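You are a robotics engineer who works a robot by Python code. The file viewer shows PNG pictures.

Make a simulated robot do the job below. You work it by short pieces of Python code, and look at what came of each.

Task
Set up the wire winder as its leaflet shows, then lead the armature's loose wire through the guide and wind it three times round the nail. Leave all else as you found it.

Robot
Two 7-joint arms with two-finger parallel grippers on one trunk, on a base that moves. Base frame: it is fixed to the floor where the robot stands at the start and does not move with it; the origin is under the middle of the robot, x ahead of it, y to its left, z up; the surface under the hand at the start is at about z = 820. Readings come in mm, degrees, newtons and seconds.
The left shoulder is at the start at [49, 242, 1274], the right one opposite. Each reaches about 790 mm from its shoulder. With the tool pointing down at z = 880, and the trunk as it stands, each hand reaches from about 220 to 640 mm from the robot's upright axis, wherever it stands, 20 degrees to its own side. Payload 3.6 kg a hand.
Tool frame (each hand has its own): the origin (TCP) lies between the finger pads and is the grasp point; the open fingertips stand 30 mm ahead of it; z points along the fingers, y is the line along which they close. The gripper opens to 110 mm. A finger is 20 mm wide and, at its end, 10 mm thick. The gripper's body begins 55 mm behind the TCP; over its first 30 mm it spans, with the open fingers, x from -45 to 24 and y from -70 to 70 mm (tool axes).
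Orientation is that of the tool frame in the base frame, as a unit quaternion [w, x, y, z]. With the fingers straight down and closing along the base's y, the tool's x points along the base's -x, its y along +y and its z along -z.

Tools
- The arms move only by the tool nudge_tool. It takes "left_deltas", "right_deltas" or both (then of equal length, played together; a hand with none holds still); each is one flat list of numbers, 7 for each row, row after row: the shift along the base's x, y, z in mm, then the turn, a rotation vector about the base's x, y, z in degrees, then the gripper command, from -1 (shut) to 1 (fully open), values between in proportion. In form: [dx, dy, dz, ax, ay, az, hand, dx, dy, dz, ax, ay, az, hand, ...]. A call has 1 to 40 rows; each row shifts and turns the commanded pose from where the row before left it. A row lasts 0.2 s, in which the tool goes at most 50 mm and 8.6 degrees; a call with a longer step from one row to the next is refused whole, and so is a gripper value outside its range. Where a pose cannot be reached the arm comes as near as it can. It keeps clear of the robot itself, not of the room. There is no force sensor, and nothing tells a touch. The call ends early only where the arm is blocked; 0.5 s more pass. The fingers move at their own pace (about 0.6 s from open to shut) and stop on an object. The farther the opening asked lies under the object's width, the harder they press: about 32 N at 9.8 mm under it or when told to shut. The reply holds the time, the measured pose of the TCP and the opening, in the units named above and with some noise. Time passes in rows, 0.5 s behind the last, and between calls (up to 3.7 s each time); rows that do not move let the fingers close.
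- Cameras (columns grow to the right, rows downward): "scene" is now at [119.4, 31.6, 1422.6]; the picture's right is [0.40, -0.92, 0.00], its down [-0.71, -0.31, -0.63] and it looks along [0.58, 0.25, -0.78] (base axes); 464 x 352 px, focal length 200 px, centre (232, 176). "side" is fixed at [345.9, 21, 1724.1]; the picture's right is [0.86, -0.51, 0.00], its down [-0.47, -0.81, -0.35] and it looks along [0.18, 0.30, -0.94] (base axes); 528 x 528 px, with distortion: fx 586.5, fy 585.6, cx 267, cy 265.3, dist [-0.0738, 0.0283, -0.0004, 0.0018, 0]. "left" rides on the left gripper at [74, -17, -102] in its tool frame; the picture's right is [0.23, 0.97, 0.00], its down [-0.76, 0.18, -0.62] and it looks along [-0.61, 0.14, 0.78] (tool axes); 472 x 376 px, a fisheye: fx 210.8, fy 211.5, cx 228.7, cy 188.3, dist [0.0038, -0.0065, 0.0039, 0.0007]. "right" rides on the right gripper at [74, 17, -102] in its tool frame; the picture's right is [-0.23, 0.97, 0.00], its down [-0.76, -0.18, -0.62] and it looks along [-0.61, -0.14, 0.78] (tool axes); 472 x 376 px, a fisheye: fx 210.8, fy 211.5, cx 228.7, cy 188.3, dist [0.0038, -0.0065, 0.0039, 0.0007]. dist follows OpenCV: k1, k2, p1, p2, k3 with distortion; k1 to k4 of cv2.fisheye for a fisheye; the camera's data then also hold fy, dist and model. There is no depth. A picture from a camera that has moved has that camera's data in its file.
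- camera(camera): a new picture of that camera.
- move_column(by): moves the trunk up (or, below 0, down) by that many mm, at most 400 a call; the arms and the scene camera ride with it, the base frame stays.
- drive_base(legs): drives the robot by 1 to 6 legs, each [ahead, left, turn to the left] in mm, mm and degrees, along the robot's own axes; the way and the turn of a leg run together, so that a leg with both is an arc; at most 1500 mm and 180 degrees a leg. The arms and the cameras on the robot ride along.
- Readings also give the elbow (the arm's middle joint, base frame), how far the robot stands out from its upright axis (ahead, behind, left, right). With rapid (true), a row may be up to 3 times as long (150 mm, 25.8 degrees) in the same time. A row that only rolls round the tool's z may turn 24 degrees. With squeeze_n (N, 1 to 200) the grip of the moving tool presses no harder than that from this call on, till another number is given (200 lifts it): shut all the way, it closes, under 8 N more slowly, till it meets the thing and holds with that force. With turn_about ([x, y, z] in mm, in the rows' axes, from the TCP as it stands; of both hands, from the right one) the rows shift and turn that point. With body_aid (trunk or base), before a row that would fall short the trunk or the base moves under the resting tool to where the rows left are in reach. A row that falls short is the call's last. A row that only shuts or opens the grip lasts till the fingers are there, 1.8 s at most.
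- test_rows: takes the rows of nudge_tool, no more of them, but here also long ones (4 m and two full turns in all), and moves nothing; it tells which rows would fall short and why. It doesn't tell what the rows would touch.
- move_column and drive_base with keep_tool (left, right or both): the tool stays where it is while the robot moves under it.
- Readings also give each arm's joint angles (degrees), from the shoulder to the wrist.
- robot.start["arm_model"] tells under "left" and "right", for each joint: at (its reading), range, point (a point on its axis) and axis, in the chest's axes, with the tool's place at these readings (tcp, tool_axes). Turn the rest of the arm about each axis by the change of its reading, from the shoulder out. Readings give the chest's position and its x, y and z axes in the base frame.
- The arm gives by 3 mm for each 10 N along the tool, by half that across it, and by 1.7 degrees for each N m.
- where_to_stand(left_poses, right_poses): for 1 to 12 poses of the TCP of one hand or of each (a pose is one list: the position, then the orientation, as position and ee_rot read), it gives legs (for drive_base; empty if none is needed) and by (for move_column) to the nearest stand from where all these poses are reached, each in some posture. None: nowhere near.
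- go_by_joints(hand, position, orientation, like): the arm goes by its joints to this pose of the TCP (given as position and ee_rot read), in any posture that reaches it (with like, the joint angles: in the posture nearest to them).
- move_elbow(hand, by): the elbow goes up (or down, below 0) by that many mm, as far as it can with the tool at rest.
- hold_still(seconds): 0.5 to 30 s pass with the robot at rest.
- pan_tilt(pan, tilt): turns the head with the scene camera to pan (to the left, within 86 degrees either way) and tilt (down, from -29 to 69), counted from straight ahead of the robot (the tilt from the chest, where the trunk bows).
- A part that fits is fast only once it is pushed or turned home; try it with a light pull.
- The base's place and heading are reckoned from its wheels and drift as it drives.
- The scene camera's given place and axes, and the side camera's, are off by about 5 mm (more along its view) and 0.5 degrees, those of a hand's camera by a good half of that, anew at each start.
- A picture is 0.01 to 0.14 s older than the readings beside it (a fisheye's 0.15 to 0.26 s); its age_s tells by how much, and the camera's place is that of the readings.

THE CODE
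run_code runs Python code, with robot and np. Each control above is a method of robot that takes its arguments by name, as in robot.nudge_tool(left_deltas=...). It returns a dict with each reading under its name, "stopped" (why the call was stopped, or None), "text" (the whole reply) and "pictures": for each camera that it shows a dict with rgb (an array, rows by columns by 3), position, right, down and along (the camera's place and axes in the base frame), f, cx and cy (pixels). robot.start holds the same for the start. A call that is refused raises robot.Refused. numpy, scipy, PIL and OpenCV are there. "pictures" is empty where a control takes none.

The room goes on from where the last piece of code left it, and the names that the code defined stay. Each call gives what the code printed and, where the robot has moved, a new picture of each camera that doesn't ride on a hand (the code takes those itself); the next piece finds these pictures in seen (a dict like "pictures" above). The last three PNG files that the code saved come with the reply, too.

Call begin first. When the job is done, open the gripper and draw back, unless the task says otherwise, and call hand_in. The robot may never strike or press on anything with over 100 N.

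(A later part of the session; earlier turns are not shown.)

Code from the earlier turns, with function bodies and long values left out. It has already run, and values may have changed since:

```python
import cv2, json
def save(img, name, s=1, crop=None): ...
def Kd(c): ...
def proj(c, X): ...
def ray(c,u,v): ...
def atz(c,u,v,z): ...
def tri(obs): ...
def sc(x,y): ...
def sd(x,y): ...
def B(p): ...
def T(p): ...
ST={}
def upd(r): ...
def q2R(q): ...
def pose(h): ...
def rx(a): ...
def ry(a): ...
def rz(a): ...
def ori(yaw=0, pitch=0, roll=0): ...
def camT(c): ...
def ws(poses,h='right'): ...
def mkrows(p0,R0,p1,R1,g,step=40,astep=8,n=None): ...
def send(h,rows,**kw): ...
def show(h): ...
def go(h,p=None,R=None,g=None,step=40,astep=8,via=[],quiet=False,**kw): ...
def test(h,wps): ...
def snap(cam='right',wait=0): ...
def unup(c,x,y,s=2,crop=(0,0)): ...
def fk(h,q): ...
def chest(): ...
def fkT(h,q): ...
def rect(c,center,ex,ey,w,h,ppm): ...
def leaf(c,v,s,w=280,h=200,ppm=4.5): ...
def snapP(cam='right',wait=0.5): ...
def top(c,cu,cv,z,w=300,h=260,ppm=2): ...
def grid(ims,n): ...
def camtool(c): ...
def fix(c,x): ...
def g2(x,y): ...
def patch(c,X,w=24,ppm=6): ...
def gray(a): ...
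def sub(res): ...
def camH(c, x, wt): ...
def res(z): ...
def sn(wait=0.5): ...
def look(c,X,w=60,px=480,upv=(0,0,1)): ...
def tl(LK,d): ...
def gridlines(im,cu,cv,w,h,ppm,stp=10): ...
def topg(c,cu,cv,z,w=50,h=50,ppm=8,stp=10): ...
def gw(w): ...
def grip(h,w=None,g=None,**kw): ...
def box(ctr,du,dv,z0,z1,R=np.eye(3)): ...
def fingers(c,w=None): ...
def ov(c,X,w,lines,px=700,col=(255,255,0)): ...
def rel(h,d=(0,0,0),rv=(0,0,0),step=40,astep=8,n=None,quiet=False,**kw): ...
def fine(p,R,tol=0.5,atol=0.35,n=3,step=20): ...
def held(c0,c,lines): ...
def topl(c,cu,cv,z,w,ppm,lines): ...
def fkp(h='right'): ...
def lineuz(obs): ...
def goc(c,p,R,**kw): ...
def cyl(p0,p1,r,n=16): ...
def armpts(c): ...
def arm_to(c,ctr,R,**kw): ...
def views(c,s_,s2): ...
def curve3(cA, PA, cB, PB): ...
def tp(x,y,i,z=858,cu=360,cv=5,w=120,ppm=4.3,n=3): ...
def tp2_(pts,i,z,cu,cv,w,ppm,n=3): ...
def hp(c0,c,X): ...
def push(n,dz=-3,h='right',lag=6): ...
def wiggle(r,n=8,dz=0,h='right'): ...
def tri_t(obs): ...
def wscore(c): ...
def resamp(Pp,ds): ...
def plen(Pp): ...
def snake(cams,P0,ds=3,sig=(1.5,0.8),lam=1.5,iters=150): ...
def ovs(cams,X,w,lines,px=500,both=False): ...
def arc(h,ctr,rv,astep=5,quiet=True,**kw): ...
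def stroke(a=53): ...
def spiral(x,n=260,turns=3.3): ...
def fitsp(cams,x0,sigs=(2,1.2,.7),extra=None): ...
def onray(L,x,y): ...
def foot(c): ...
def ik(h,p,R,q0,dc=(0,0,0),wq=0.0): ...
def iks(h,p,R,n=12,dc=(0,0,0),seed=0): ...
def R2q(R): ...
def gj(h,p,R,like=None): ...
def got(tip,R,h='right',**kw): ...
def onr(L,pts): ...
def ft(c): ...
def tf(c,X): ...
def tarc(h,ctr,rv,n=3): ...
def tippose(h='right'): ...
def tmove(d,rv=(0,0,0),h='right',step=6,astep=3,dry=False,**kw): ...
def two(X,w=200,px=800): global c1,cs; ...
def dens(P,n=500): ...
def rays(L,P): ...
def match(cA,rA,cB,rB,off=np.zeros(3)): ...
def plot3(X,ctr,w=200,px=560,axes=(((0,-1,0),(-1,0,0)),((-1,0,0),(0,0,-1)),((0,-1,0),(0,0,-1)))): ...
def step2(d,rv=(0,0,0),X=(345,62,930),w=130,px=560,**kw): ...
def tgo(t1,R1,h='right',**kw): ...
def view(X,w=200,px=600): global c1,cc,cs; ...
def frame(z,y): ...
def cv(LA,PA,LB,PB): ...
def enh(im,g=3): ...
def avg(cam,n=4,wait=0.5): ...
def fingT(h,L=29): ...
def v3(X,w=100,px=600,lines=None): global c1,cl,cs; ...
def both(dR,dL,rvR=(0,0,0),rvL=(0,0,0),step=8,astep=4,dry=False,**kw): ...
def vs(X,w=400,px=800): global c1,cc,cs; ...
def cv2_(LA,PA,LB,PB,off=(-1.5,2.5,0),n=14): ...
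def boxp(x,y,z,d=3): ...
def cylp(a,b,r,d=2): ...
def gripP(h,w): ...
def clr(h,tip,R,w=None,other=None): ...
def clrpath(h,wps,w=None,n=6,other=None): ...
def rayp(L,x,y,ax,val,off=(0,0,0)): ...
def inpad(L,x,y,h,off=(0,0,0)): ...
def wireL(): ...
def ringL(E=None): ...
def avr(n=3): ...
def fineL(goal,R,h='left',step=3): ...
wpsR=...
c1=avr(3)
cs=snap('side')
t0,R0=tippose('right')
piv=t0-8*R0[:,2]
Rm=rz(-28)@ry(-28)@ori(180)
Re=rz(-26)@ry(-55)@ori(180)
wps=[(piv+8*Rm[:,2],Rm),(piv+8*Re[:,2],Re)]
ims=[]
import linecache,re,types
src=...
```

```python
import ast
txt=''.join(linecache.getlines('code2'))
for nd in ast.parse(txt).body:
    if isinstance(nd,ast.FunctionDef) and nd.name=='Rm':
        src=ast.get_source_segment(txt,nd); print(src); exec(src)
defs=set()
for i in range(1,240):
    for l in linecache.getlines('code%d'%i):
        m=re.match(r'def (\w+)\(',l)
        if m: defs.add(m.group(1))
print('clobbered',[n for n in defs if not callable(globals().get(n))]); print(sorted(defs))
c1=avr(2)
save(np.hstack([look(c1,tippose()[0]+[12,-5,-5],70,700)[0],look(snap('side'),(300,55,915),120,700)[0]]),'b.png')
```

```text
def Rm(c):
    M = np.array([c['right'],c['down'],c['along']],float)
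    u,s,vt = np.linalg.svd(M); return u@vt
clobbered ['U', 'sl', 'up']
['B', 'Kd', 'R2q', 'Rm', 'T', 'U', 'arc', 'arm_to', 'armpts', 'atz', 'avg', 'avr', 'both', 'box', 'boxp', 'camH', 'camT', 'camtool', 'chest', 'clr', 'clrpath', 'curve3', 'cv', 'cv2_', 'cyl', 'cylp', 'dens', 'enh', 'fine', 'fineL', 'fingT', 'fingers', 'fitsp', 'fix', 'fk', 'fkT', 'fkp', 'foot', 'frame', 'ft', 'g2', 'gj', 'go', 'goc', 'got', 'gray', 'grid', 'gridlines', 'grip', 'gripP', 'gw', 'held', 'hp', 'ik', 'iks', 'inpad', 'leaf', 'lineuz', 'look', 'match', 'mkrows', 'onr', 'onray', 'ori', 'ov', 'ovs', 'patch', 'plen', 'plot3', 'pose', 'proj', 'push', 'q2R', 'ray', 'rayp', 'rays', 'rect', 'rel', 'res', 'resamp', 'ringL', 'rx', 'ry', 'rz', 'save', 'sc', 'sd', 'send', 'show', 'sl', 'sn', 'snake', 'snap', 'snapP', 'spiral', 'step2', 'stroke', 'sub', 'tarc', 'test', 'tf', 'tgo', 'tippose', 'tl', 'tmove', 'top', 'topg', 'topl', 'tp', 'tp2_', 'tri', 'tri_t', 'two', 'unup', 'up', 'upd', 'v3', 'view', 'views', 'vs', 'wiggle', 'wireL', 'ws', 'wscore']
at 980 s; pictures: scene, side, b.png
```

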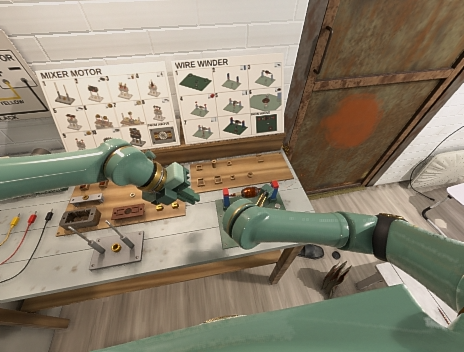

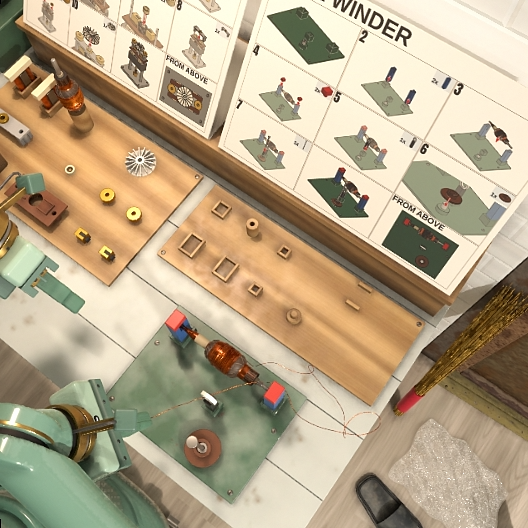

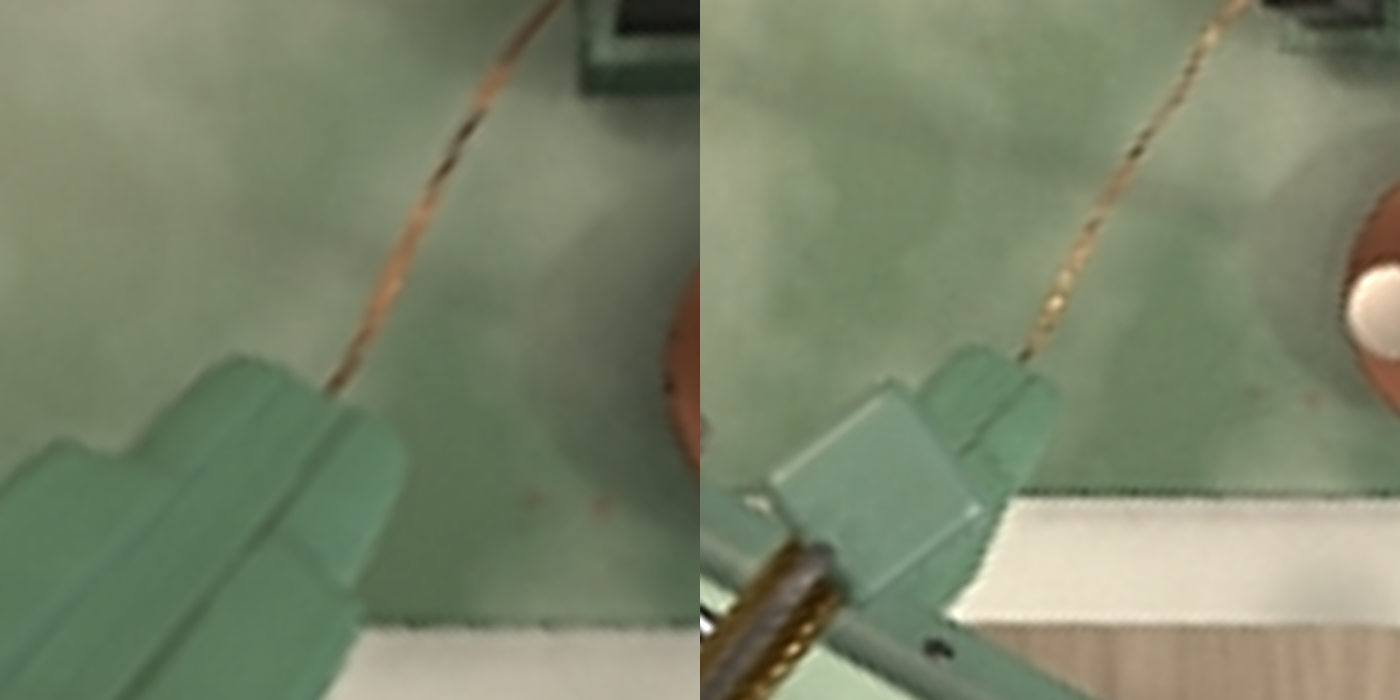

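```python
tgo(*wps[1],step=3,astep=3); c1=avr(3); cs=snap('side'); X0=np.array([318,45,912.])
LK=[look(c,X0,100,800) for c in (c1,cs)]
save(np.hstack([l[0] for l in LK]),'b.png')
```

```text
right p [270.93  72.92 945.3 ] yaw,pitch,roll [155.2  -55.19   0.82] w 0.1 j [35.5, 21.8, -89.6, 116.6, 44.8, -154.6, -11.6]
tip [292.37  62.56 928.75]
at 983 s; pictures: scene, side, b.png
```

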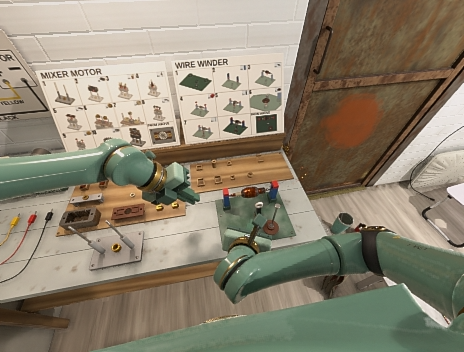

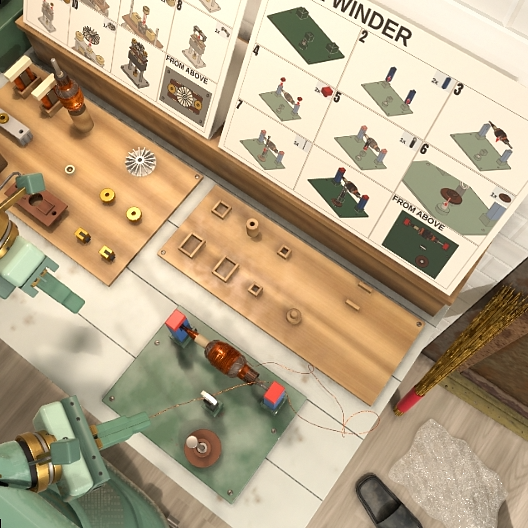

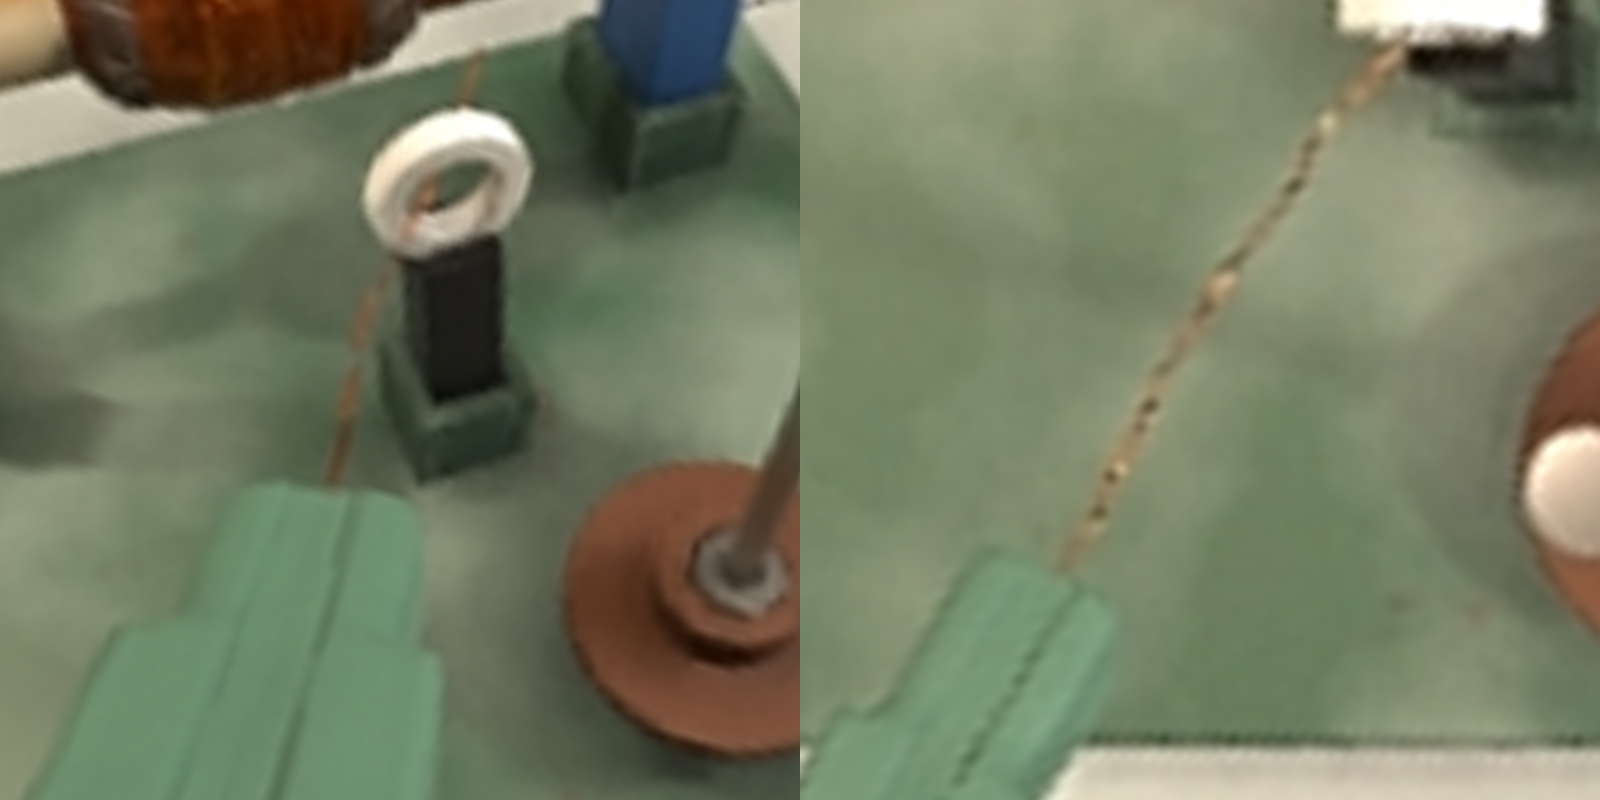

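```python
W=cv2_(LK[0],[(335,485),(345,410),(355,350),(372,295),(392,260),(412,222),(432,180)],LK[1],[(262,578),(300,510),(350,405),(405,310),(460,230),(500,175),(528,120),(600,50),(630,20)],n=12); print(W)
t,R=tippose(); print((W-t)@R)
print([inpad(LK[1],x,y,'right',(-1.5,2.5,0)) for x,y in [(262,578),(300,510),(350,405)]])
print([inpad(LK[0],x,y,'right') for x,y in [(335,485),(345,410),(355,350)]])
```

```text
[[303.32  57.86 922.1 ]
 [342.96  47.74 851.33]
 [348.27  46.38 841.85]
 [356.63  44.24 826.93]
 [307.36  56.1  921.14]
 [338.93  47.76 867.19]
 [311.55  54.3  920.2 ]
 [334.41  48.08 882.76]
 [317.04  52.08 917.39]
 [326.46  49.45 902.61]
 [314.99  48.55 940.52]
 [329.81  43.73 920.5 ]
 [306.95  49.6  954.65]
 [339.19  38.5  912.38]
 [297.59  51.58 969.84]
 [298.91  51.11 968.17]
 [355.92  30.5  895.69]
 [357.57  27.89 898.9 ]
 [358.92  25.47 902.45]]
[[  1.6   -0.58  13.59]
 [-33.36  -9.24  86.98]
 [-38.04 -10.4   96.8 ]
 [-45.42 -12.23 112.28]
 [  3.35  -0.76  17.75]
 [-22.46  -7.38  74.91]
 [  5.18  -0.96  22.02]
 [-12.13  -5.58  62.55]
 [  6.27  -1.37  28.47]
 [ -0.32  -3.21  44.82]
 [ 25.01   2.89  14.98]
 [ 17.47   0.63  39.1 ]
 [ 32.17   5.54   0.59]
 [ 16.96   1.21  52.54]
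 [ 39.27   7.95 -15.72]
 [ 38.7    7.79 -13.62]
 [ 13.9    1.02  77.31]
 [ 18.02   2.67  77.62]
 [ 22.22   4.31  77.45]]
[array([1.71, 0.  , 2.15]), array([ 4.09,  0.  , 11.72]), array([12.15,  0.  , 23.65])]
[array([3.94, 0.  , 8.67]), array([10.19, -0.  , 15.02]), array([14.64, -0.  , 22.42])]
at 983 s; pictures: none, as the robot has not moved
```

```python
grip('right',g=-1,squeeze_n=200); upd(robot.hold_still(seconds=0.6))
Ru=ori(155)
wps=[((287,65,929),rz(-26)@ry(-28)@ori(180)),((281,68,930),Ru)]
clrpath('right',wps)
for t,R in wps: tgo(t,R,step=3,astep=3)
c1=avr(3); im1=look(c1,tippose()[0]+[12,-5,-8],80,700)[0]
Ru2=ori(215); clrpath('right',[((279,69,930),Ru2)]); tgo((279,69,930),Ru2,dry=True)
save(im1,'b.png')
```

```text
width 0.1
[287.  65. 929.] {'nail': 59, 'disc': 87, 'guide': 77, 'arm': 108, 'posts': 114, 'table': 92, 'hand': 75}
[281.  68. 930.] {'nail': 42, 'disc': 92, 'guide': 79, 'arm': 110, 'posts': 116, 'table': 96, 'hand': 72}
right p [273.02  72.47 953.6 ] yaw,pitch,roll [153.98 -28.26  -0.2 ] w 0.1 j [36.9, 25.6, -72.8, 122.3, 69.2, -144.2, -23.8]
tip [285.4   66.54 928.06]
right p [281.75  66.94 959.4 ] yaw,pitch,roll [154.69  -0.12   0.23] w 0.1 j [41.0, 28.2, -60.0, 113.7, 97.2, -133.5, -38.4]
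tip [281.76  66.81 930.4 ]
[279.  69. 930.] {'nail': 36, 'disc': 91, 'guide': 80, 'arm': 115, 'posts': 118, 'table': 101, 'hand': 70}
every row is in reach
at 989 s; pictures: scene, side, b.png
```

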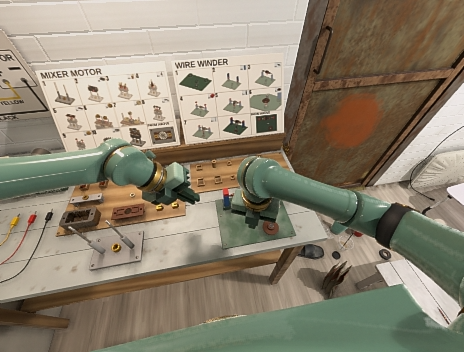

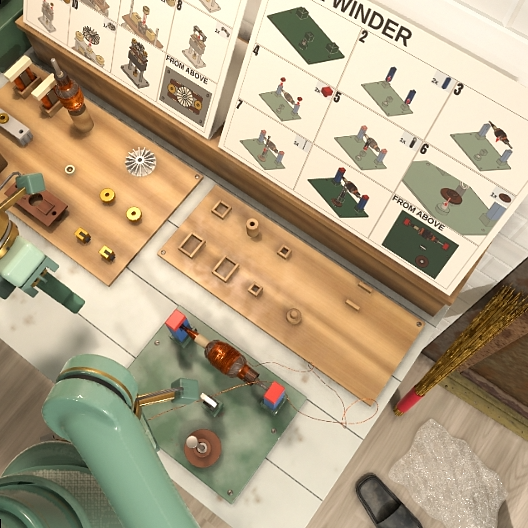

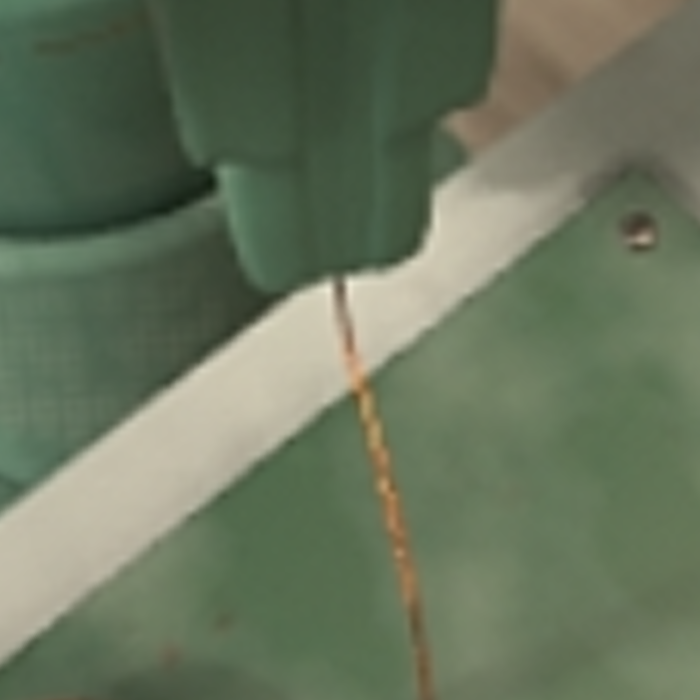

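```python
ims=[]; cams=[]
for yw in (200,245):
    tgo((281,68,930),ori(yw),step=3,astep=5); c=avr(2); cams.append(c); ims.append(look(c,(305,52,912),120,640)[0])
ims.append(look(snap('side'),(330,20,912),200,640)[0])
save(np.hstack(ims),'b.png')
```

```text
right p [279.59  68.5  958.3 ] yaw,pitch,roll [-159.94    0.26    0.02] w 0.1 j [38.7, 26.8, -57.4, 113.5, 97.3, -136.6, -83.3]
tip [279.47  68.45 929.3 ]
right p [280.95  69.67 959.1 ] yaw,pitch,roll [-114.68   -0.      0.  ] w 0.1 j [36.3, 25.3, -54.2, 113.6, 97.8, -140.3, -127.9]
tip [280.95  69.67 930.1 ]
at 995 s; pictures: scene, side, b.png
```

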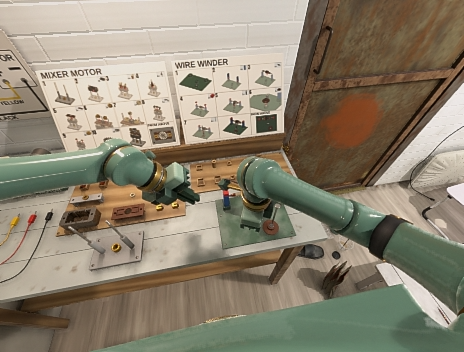

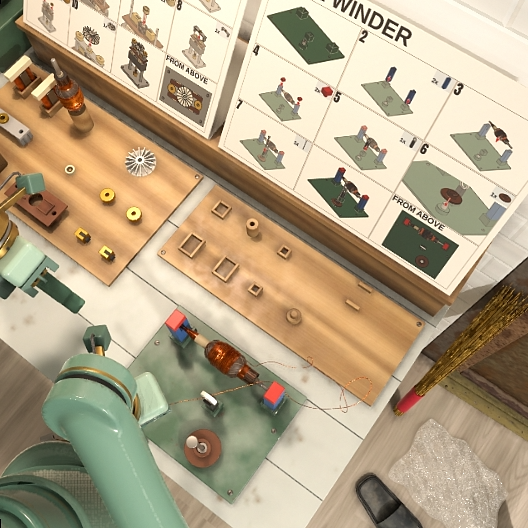

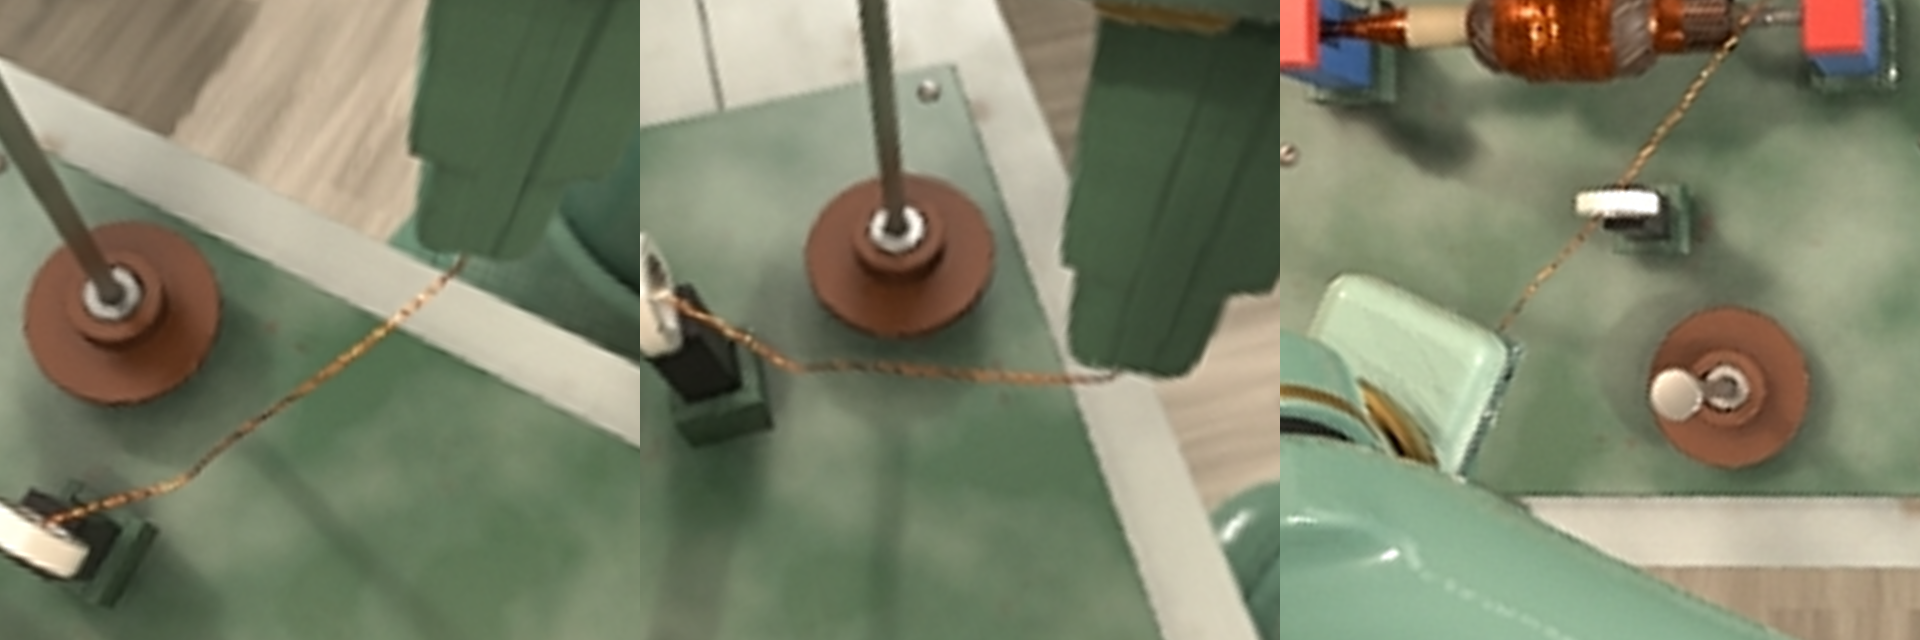

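```python
LK=[look(c,(305,52,912),120,640) for c in cams]
print(tl(LK,{'kink':[(0,186,480),(1,158,370)],'exit':[(0,462,262),(1,477,375)],'eye':[(0,50,523),(1,28,297)]}))
NL=np.array([306.5,-10.3])
def invo(phi,L,z,rc=4.5):
    a=np.radians(phi); return np.array([*(NL+rc*np.array([np.sin(a),-np.cos(a)])+L*np.array([np.cos(a),np.sin(a)])),z])
L0=152; RC=5.5; ZH=945
def Lof(phi): return L0-RC*np.radians(phi-207)
Rw=ori(180)
pre=[((281,68,930),Rw),((235,55,938),Rw),((190,15,943),Rw),(invo(207,L0,ZH),Rw)]
orb=[(invo(p,Lof(p),ZH),Rw) for p in np.arange(237,1250,30)]
print(len(pre+orb),Lof(1247))
test('right',[(np.array(t)-29*R[:,2],R) for t,R in pre+orb])
m={}
for t,R in pre+orb:
    for k,v in clr('right',t,R).items():
        if v<m.get(k,(1e9,))[0]: m[k]=(round(v),np.round(t))
print(m)
```

```text
kink [339.16  37.89 877.98] [array([0.3, 0.9]), array([ 0.4, -0.8])]
exit [280.29  70.15 910.31] [array([0.2, 0.5]), array([ 0.2, -0.5])]
eye [360.17  24.65 899.07] [array([0.2, 0.5]), array([ 0.2, -0.4])]
{'kink': array([339.16,  37.89, 877.98]), 'exit': array([280.29,  70.15, 910.31]), 'eye': array([360.17,  24.65, 899.07])}
38 52.16716678592435
every row is in reach
{'nail': (27, array([264.,  23., 945.])), 'disc': (92, array([264.,  23., 945.])), 'guide': (37, array([367.,  15., 945.])), 'arm': (32, array([429.,  47., 945.])), 'posts': (22, array([393., -72., 945.])), 'table': (101, array([281,  68, 930])), 'hand': (18, array([318., 118., 945.]))}
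at 995 s; pictures: scene, side
```

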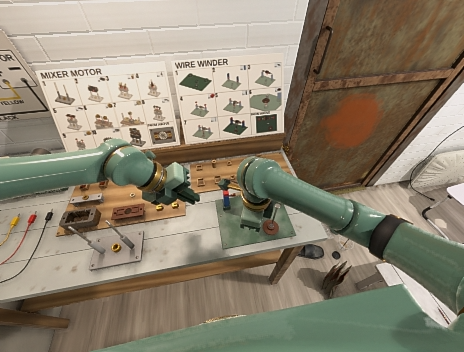

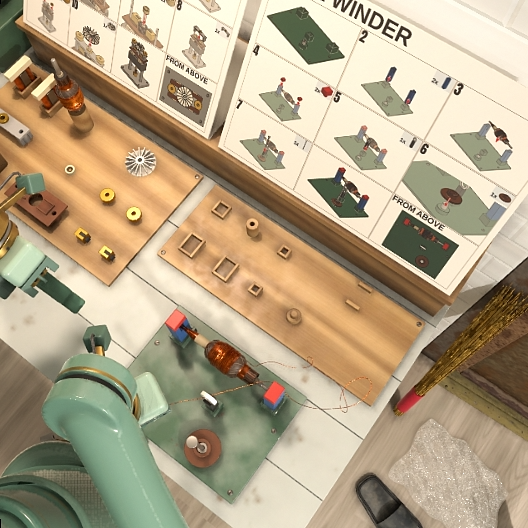

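```python
cY=avr(3); cs=snap('side')
tgo((281,68,930),ori(110),step=3,astep=6); cZ=avr(3)
X0=np.array([305,52,905.])
LK=[look(c,X0,130,640) for c in (cY,cZ,cs)]
save(np.hstack([l[0] for l in LK]),'b.png')
```

```text
right p [280.27  67.02 958.9 ] yaw,pitch,roll [110.07  -0.01  -0.26] w 0.1 j [42.4, 29.3, -62.1, 114.2, 96.3, -130.6, 5.8]
tip [280.39  67.06 929.9 ]
at 1001 s; pictures: scene, side, b.png
```

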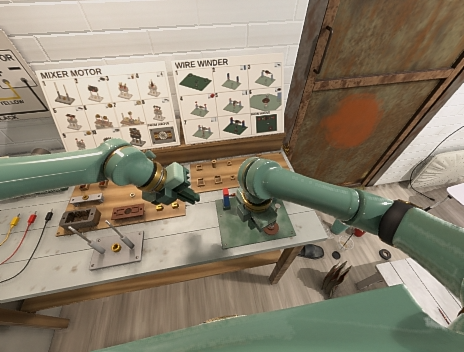

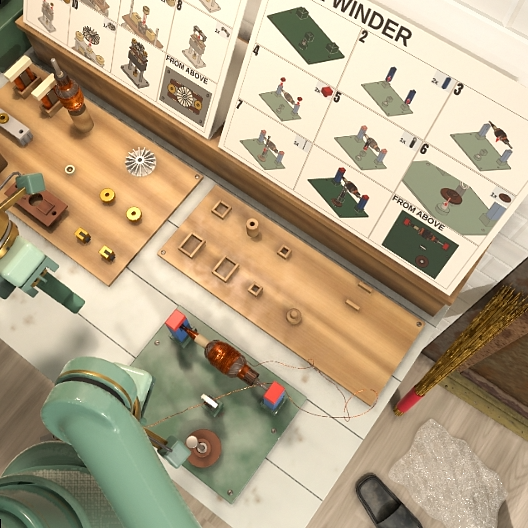

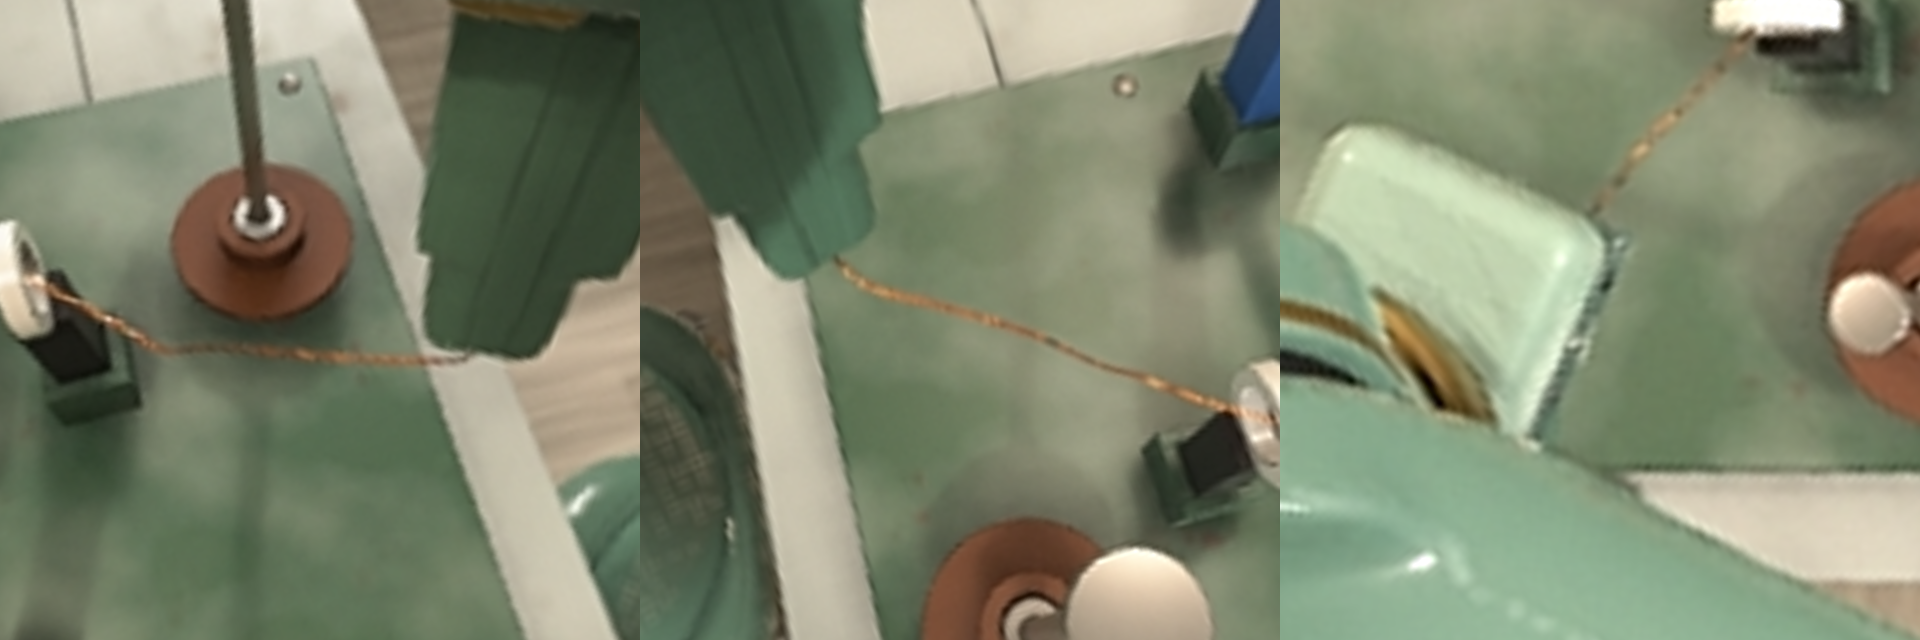

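```python
W=cv2_(LK[0],[(30,280),(70,298),(115,325),(160,350),(200,348),(260,352),(330,358)],LK[2],[(480,25),(440,70),(395,115),(358,155),(315,215),(280,265)],n=10); print(W)
cs2=snap('side'); L3=look(cs2,X0,130,640)
save(np.hstack([LK[1][0],L3[0]]),'b.png')
# right view only, wire assumed in the vertical plane from eye to fingertip
def inplane(L,x,y,A,Bp):
    c=L[1](0,0)[0]; p=onray(L,x,y); d_=p-c['position']; n=np.cross(np.array(Bp)-A,[0,0,1.]); return c['position']+d_*((np.array(A)-c['position'])@n)/(d_@n)
for x,y in [(30,280),(160,350),(260,352),(400,362),(445,362),(470,354)]: print(inplane(LK[0],x,y,np.array([360,24.,0]),[281,69.7,0]))
```

```text
[[361.86  23.56 899.38]
 [355.49  29.25 899.93]
 [349.74  35.01 900.06]
 [344.61  40.58 898.64]
 [339.15  45.99 897.99]
 [332.    50.69 903.34]
 [325.01  54.59 908.15]
 [318.71  58.43 910.65]]
[362.13  22.77 898.14]
[339.63  35.78 876.19]
[317.59  48.53 889.15]
[291.27  63.76 901.1 ]
[283.79  68.08 906.04]
[280.3   70.1  912.08]
at 1001 s; pictures: b.png
```

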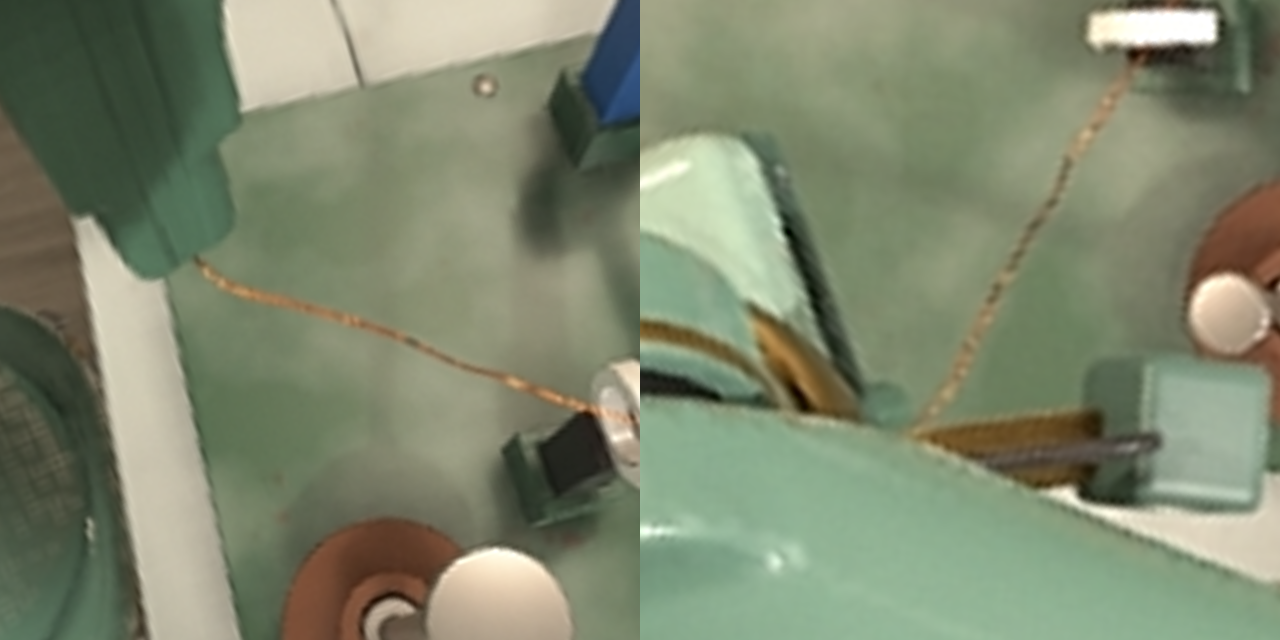

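```python
W=cv2_(LK[1],[(196,258),(215,282),(260,298),(330,315),(410,342),(470,368),(560,400),(630,418)],L3,[(250,470),(275,440),(315,378),(350,305),(390,240),(425,170),(470,105),(505,50),(530,10)],n=14); print(W)
print(tippose()[0])
```

```text
[[285.11  52.29 944.53]
 [287.43  53.23 930.47]
 [292.7   50.64 927.95]
 [298.45  48.14 926.48]
 [304.19  45.85 924.22]
 [309.82  42.92 922.87]
 [315.3   39.55 921.8 ]
 [321.24  36.77 917.71]
 [328.4   34.83 909.17]
 [335.57  32.09 902.77]
 [341.46  28.07 902.18]
 [346.73  23.89 903.83]
 [351.98  20.05 905.48]
 [357.1   16.5  907.37]]
[280.63  66.85 930.1 ]
at 1001 s; pictures: none, as the robot has not moved
```

```python
tmove((0,80,40),h='left',step=12)
ims=[]
for t,R in pre[:3]:
    r=tgo(t,R,step=3.5,astep=6)
    if r.get('stopped'): print(r['stopped']); break
    ims.append(look(snap('side',0.3),(380,-50,900),360,640)[0])
save(np.hstack(ims),'b.png')
c1=avr(2); save(cv2.resize(c1['rgb'],None,fx=2.5,fy=2.5,interpolation=cv2.INTER_CUBIC),'a.png')
```

```text
left p [ 347.85  309.76 1063.9 ] yaw,pitch,roll [-177.97   -2.69   33.45] w 6.2 j [89.2, 51.1, -100.8, 112.5, -96.9, 55.5, 41.4]
tip [ 349.55  293.82 1039.73]
right p [282.98  66.75 957.4 ] yaw,pitch,roll [-179.94    0.36    0.04] w 0.1 j [39.2, 27.2, -57.9, 113.1, 97.1, -135.4, -64.1]
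tip [282.79  66.73 928.4 ]
Traceback (most recent call last):
  File "code244", line 6, in <module>
    ims.append(look(snap('side',0.3),(380,-50,900),360,640)[0])
                    ~~~~^^^^^^^^^^^^
  File "code5", line 32, in snap
    if wait: upd(robot.hold_still(seconds=wait))
                 ~~~~~~~~~~~~~~~~^^^^^^^^^^^^^^
Refused: 0.3 is not a number from 0.5 to 30
at 1005 s; pictures: scene, side
```

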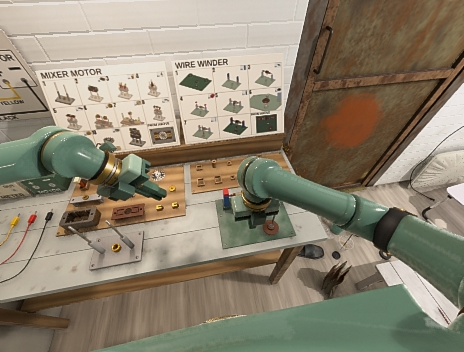

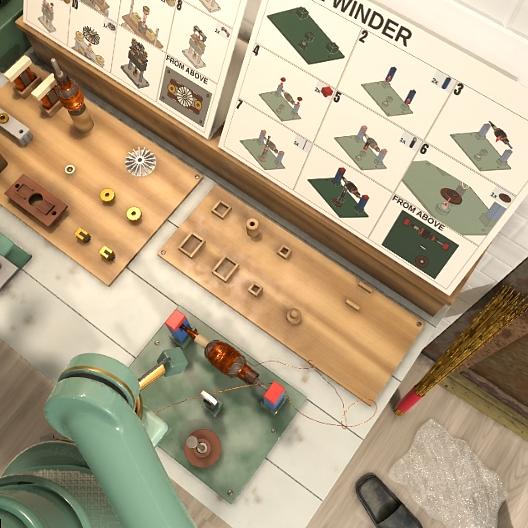

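```python
ims=[look(snap('side'),(380,-50,900),360,640)[0]]
for t,R in pre[1:3]:
    r=tgo(t,R,step=3.5,astep=6)
    if r.get('stopped'): print(r['stopped']); break
    ims.append(look(snap('side',0.5),(380,-50,900),360,640)[0])
save(np.hstack(ims),'b.png')
c1=avr(2); save(cv2.resize(c1['rgb'],None,fx=2.5,fy=2.5,interpolation=cv2.INTER_CUBIC),'a.png')
```

```text
right p [234.08  54.29 967.3 ] yaw,pitch,roll [-179.72   -0.22    0.05] w 0.1 j [37.4, 32.8, -60.8, 124.8, 99.6, -137.3, -55.5]
tip [234.19  54.27 938.3 ]
right p [190.5   17.45 972.  ] yaw,pitch,roll [179.7   -0.22   0.04] w 0.1 j [32.7, 42.4, -60.4, 136.0, 97.9, -134.4, -54.3]
tip [190.62  17.42 943.  ]
at 1014 s; pictures: scene, side, b.png, a.png
```

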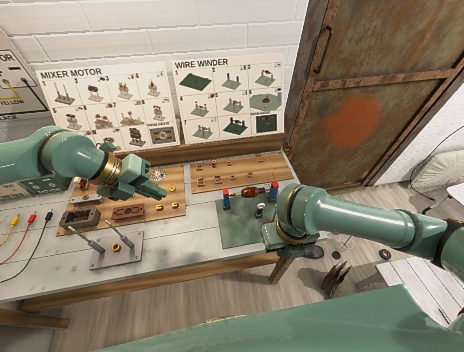

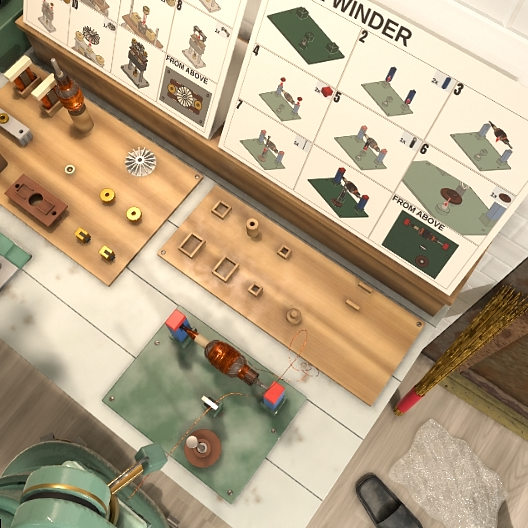

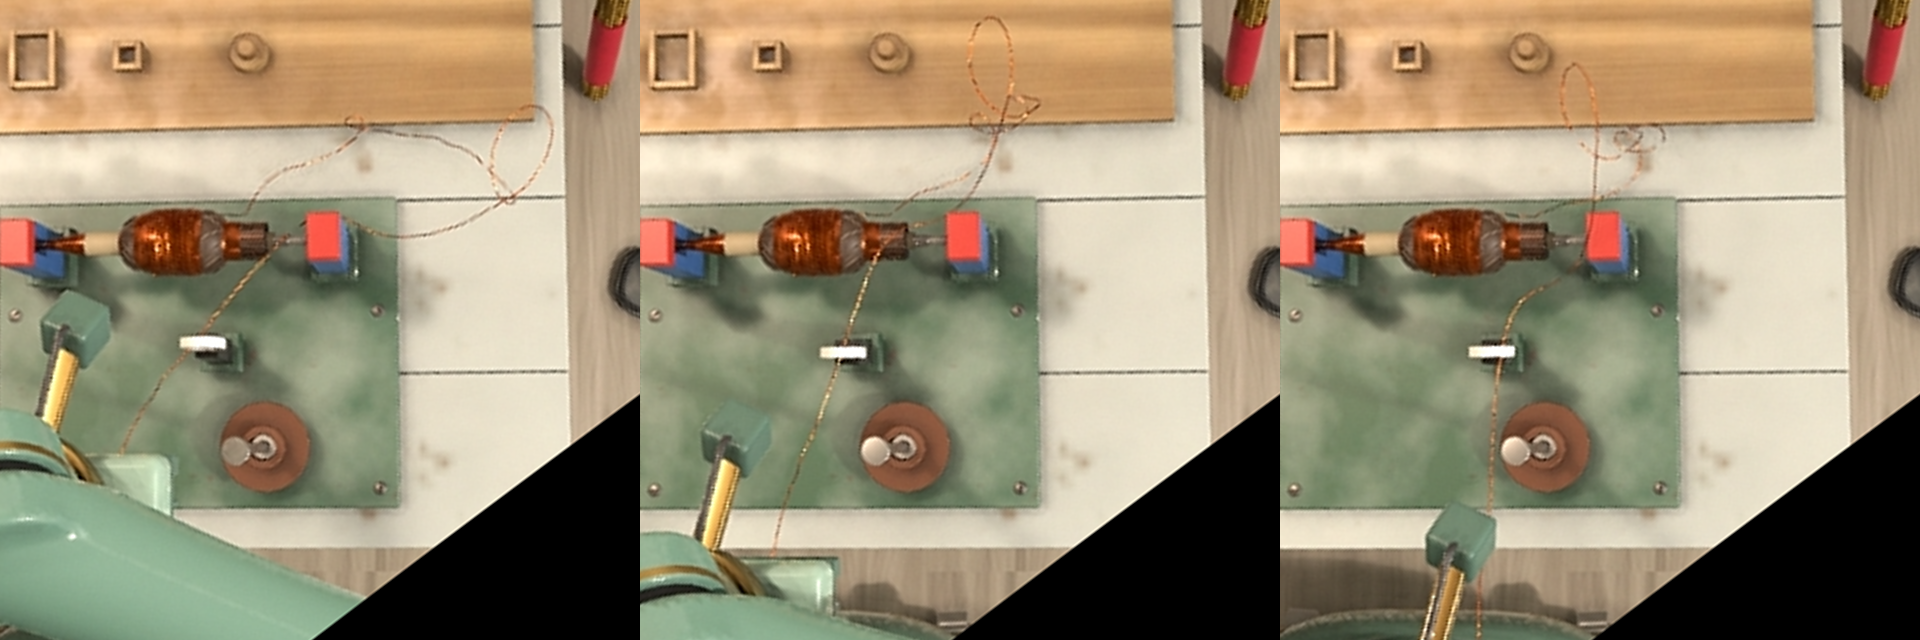

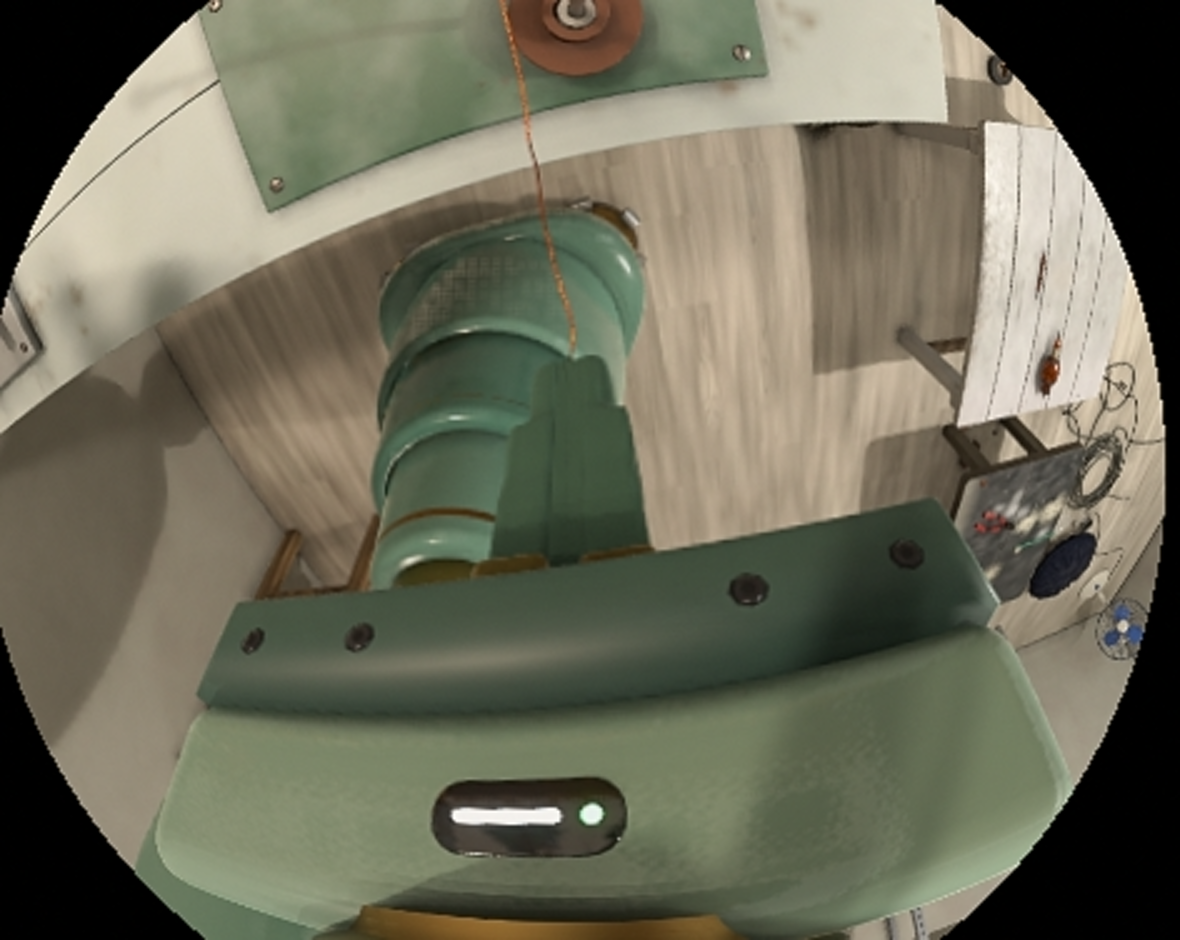

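```python
cs=avg('side',4); cc=avg('scene',6,0); cl=avg('left',3,0)
save(np.hstack([look(cs,(440,-30,930),220,640)[0],look(cc,(440,-30,950),300,640)[0],look(cl,(440,-30,950),300,640)[0]]),'b.png')
save(np.hstack([look(c,(363,15,880),70,600)[0] for c in (cs2,cs)]+[look(cl,(363,15,870),110,600)[0]]),'a.png')
```

```text
at 1014 s; pictures: scene, side, b.png, a.png
```

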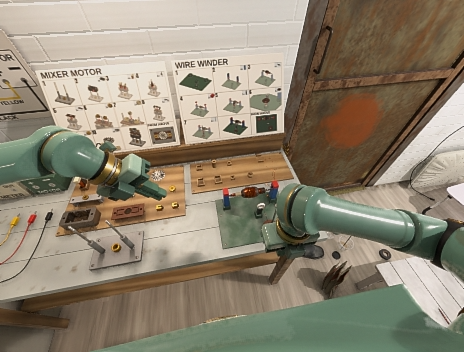

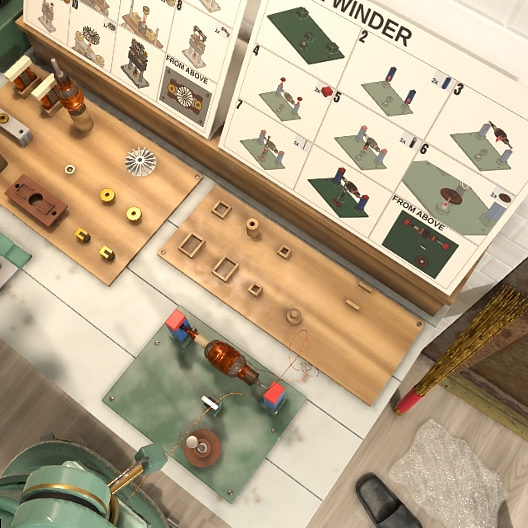

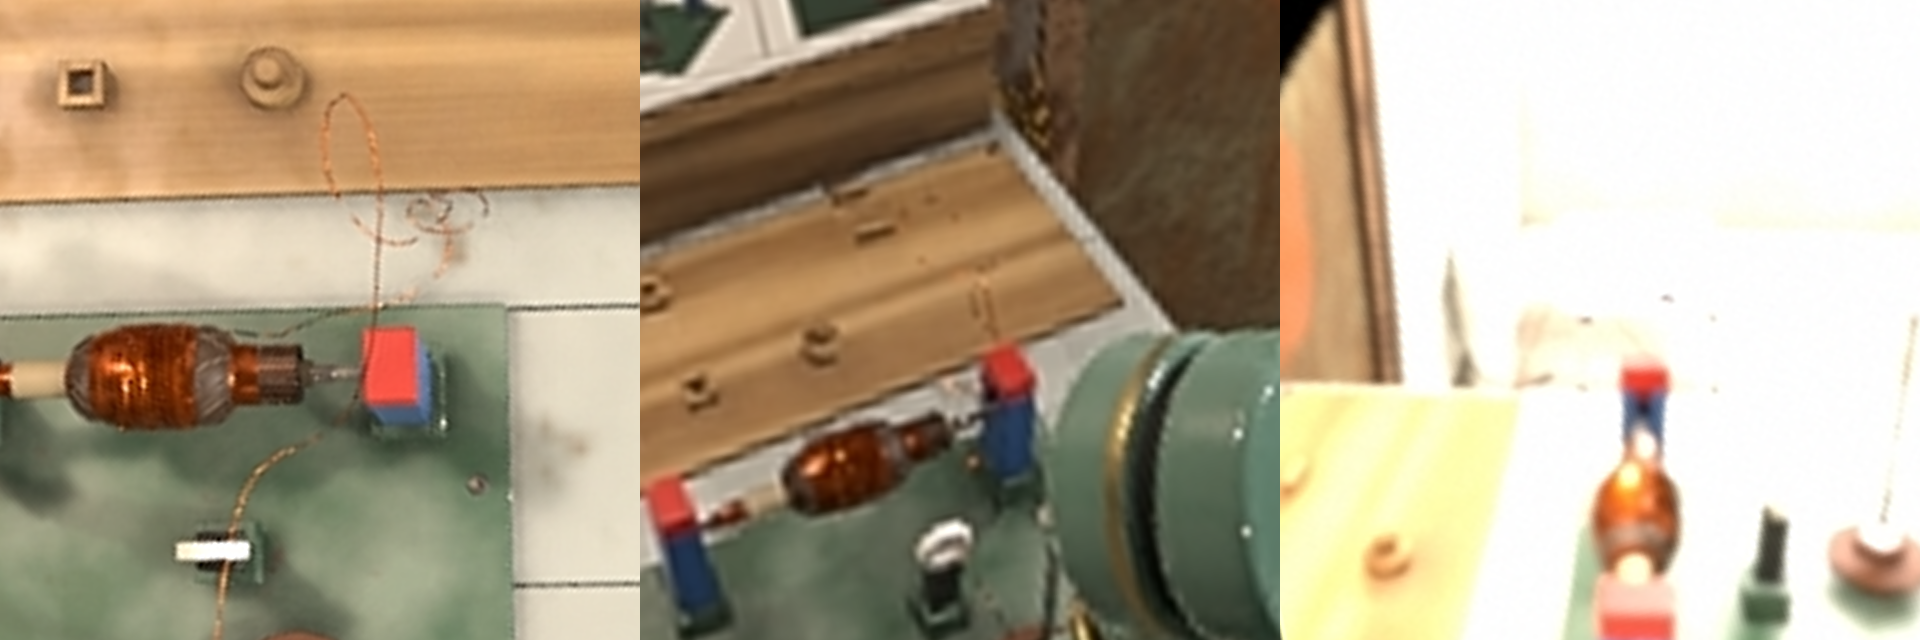

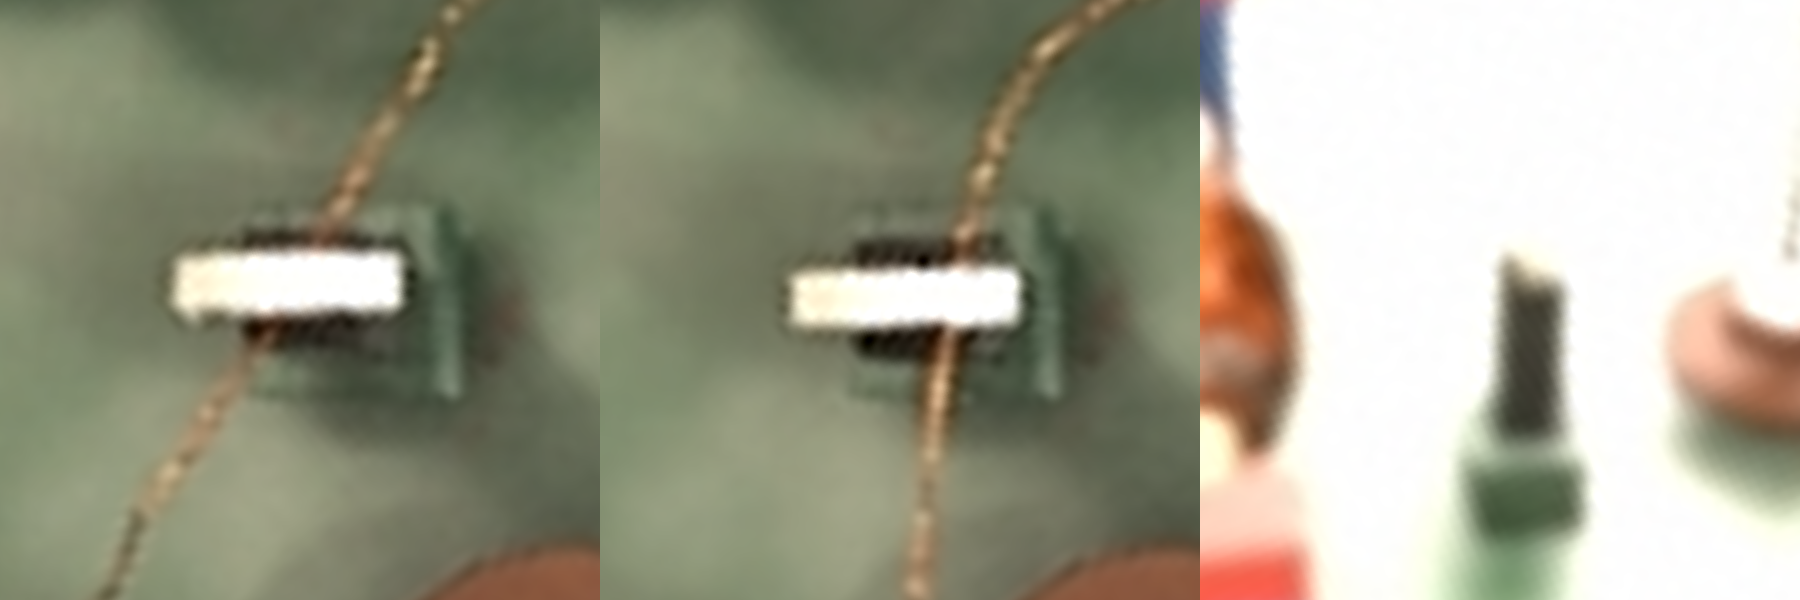

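```python
cl=avg('left',8,0); cc=avg('scene',12,0)
X1=np.array([470,-55,940.])
La=look(cl,X1,260,640); Lb=look(cc,X1,260,640); Lc=look(cs,X1,260,640)
ia=np.clip(255-(255-La[0].astype(float))*4,0,255).astype(np.uint8)
ib=Lb[0].astype(float); ib=np.clip(128+(ib-cv2.GaussianBlur(ib,(0,0),8))*4,0,255).astype(np.uint8)
save(np.hstack([ia,ib,Lc[0]]),'b.png'); print(cl['position'],cc['position'])
```

```text
[ 414.72  381.71 1144.6 ] [  38.77  169.14 1460.4 ]
at 1014 s; pictures: b.png
```

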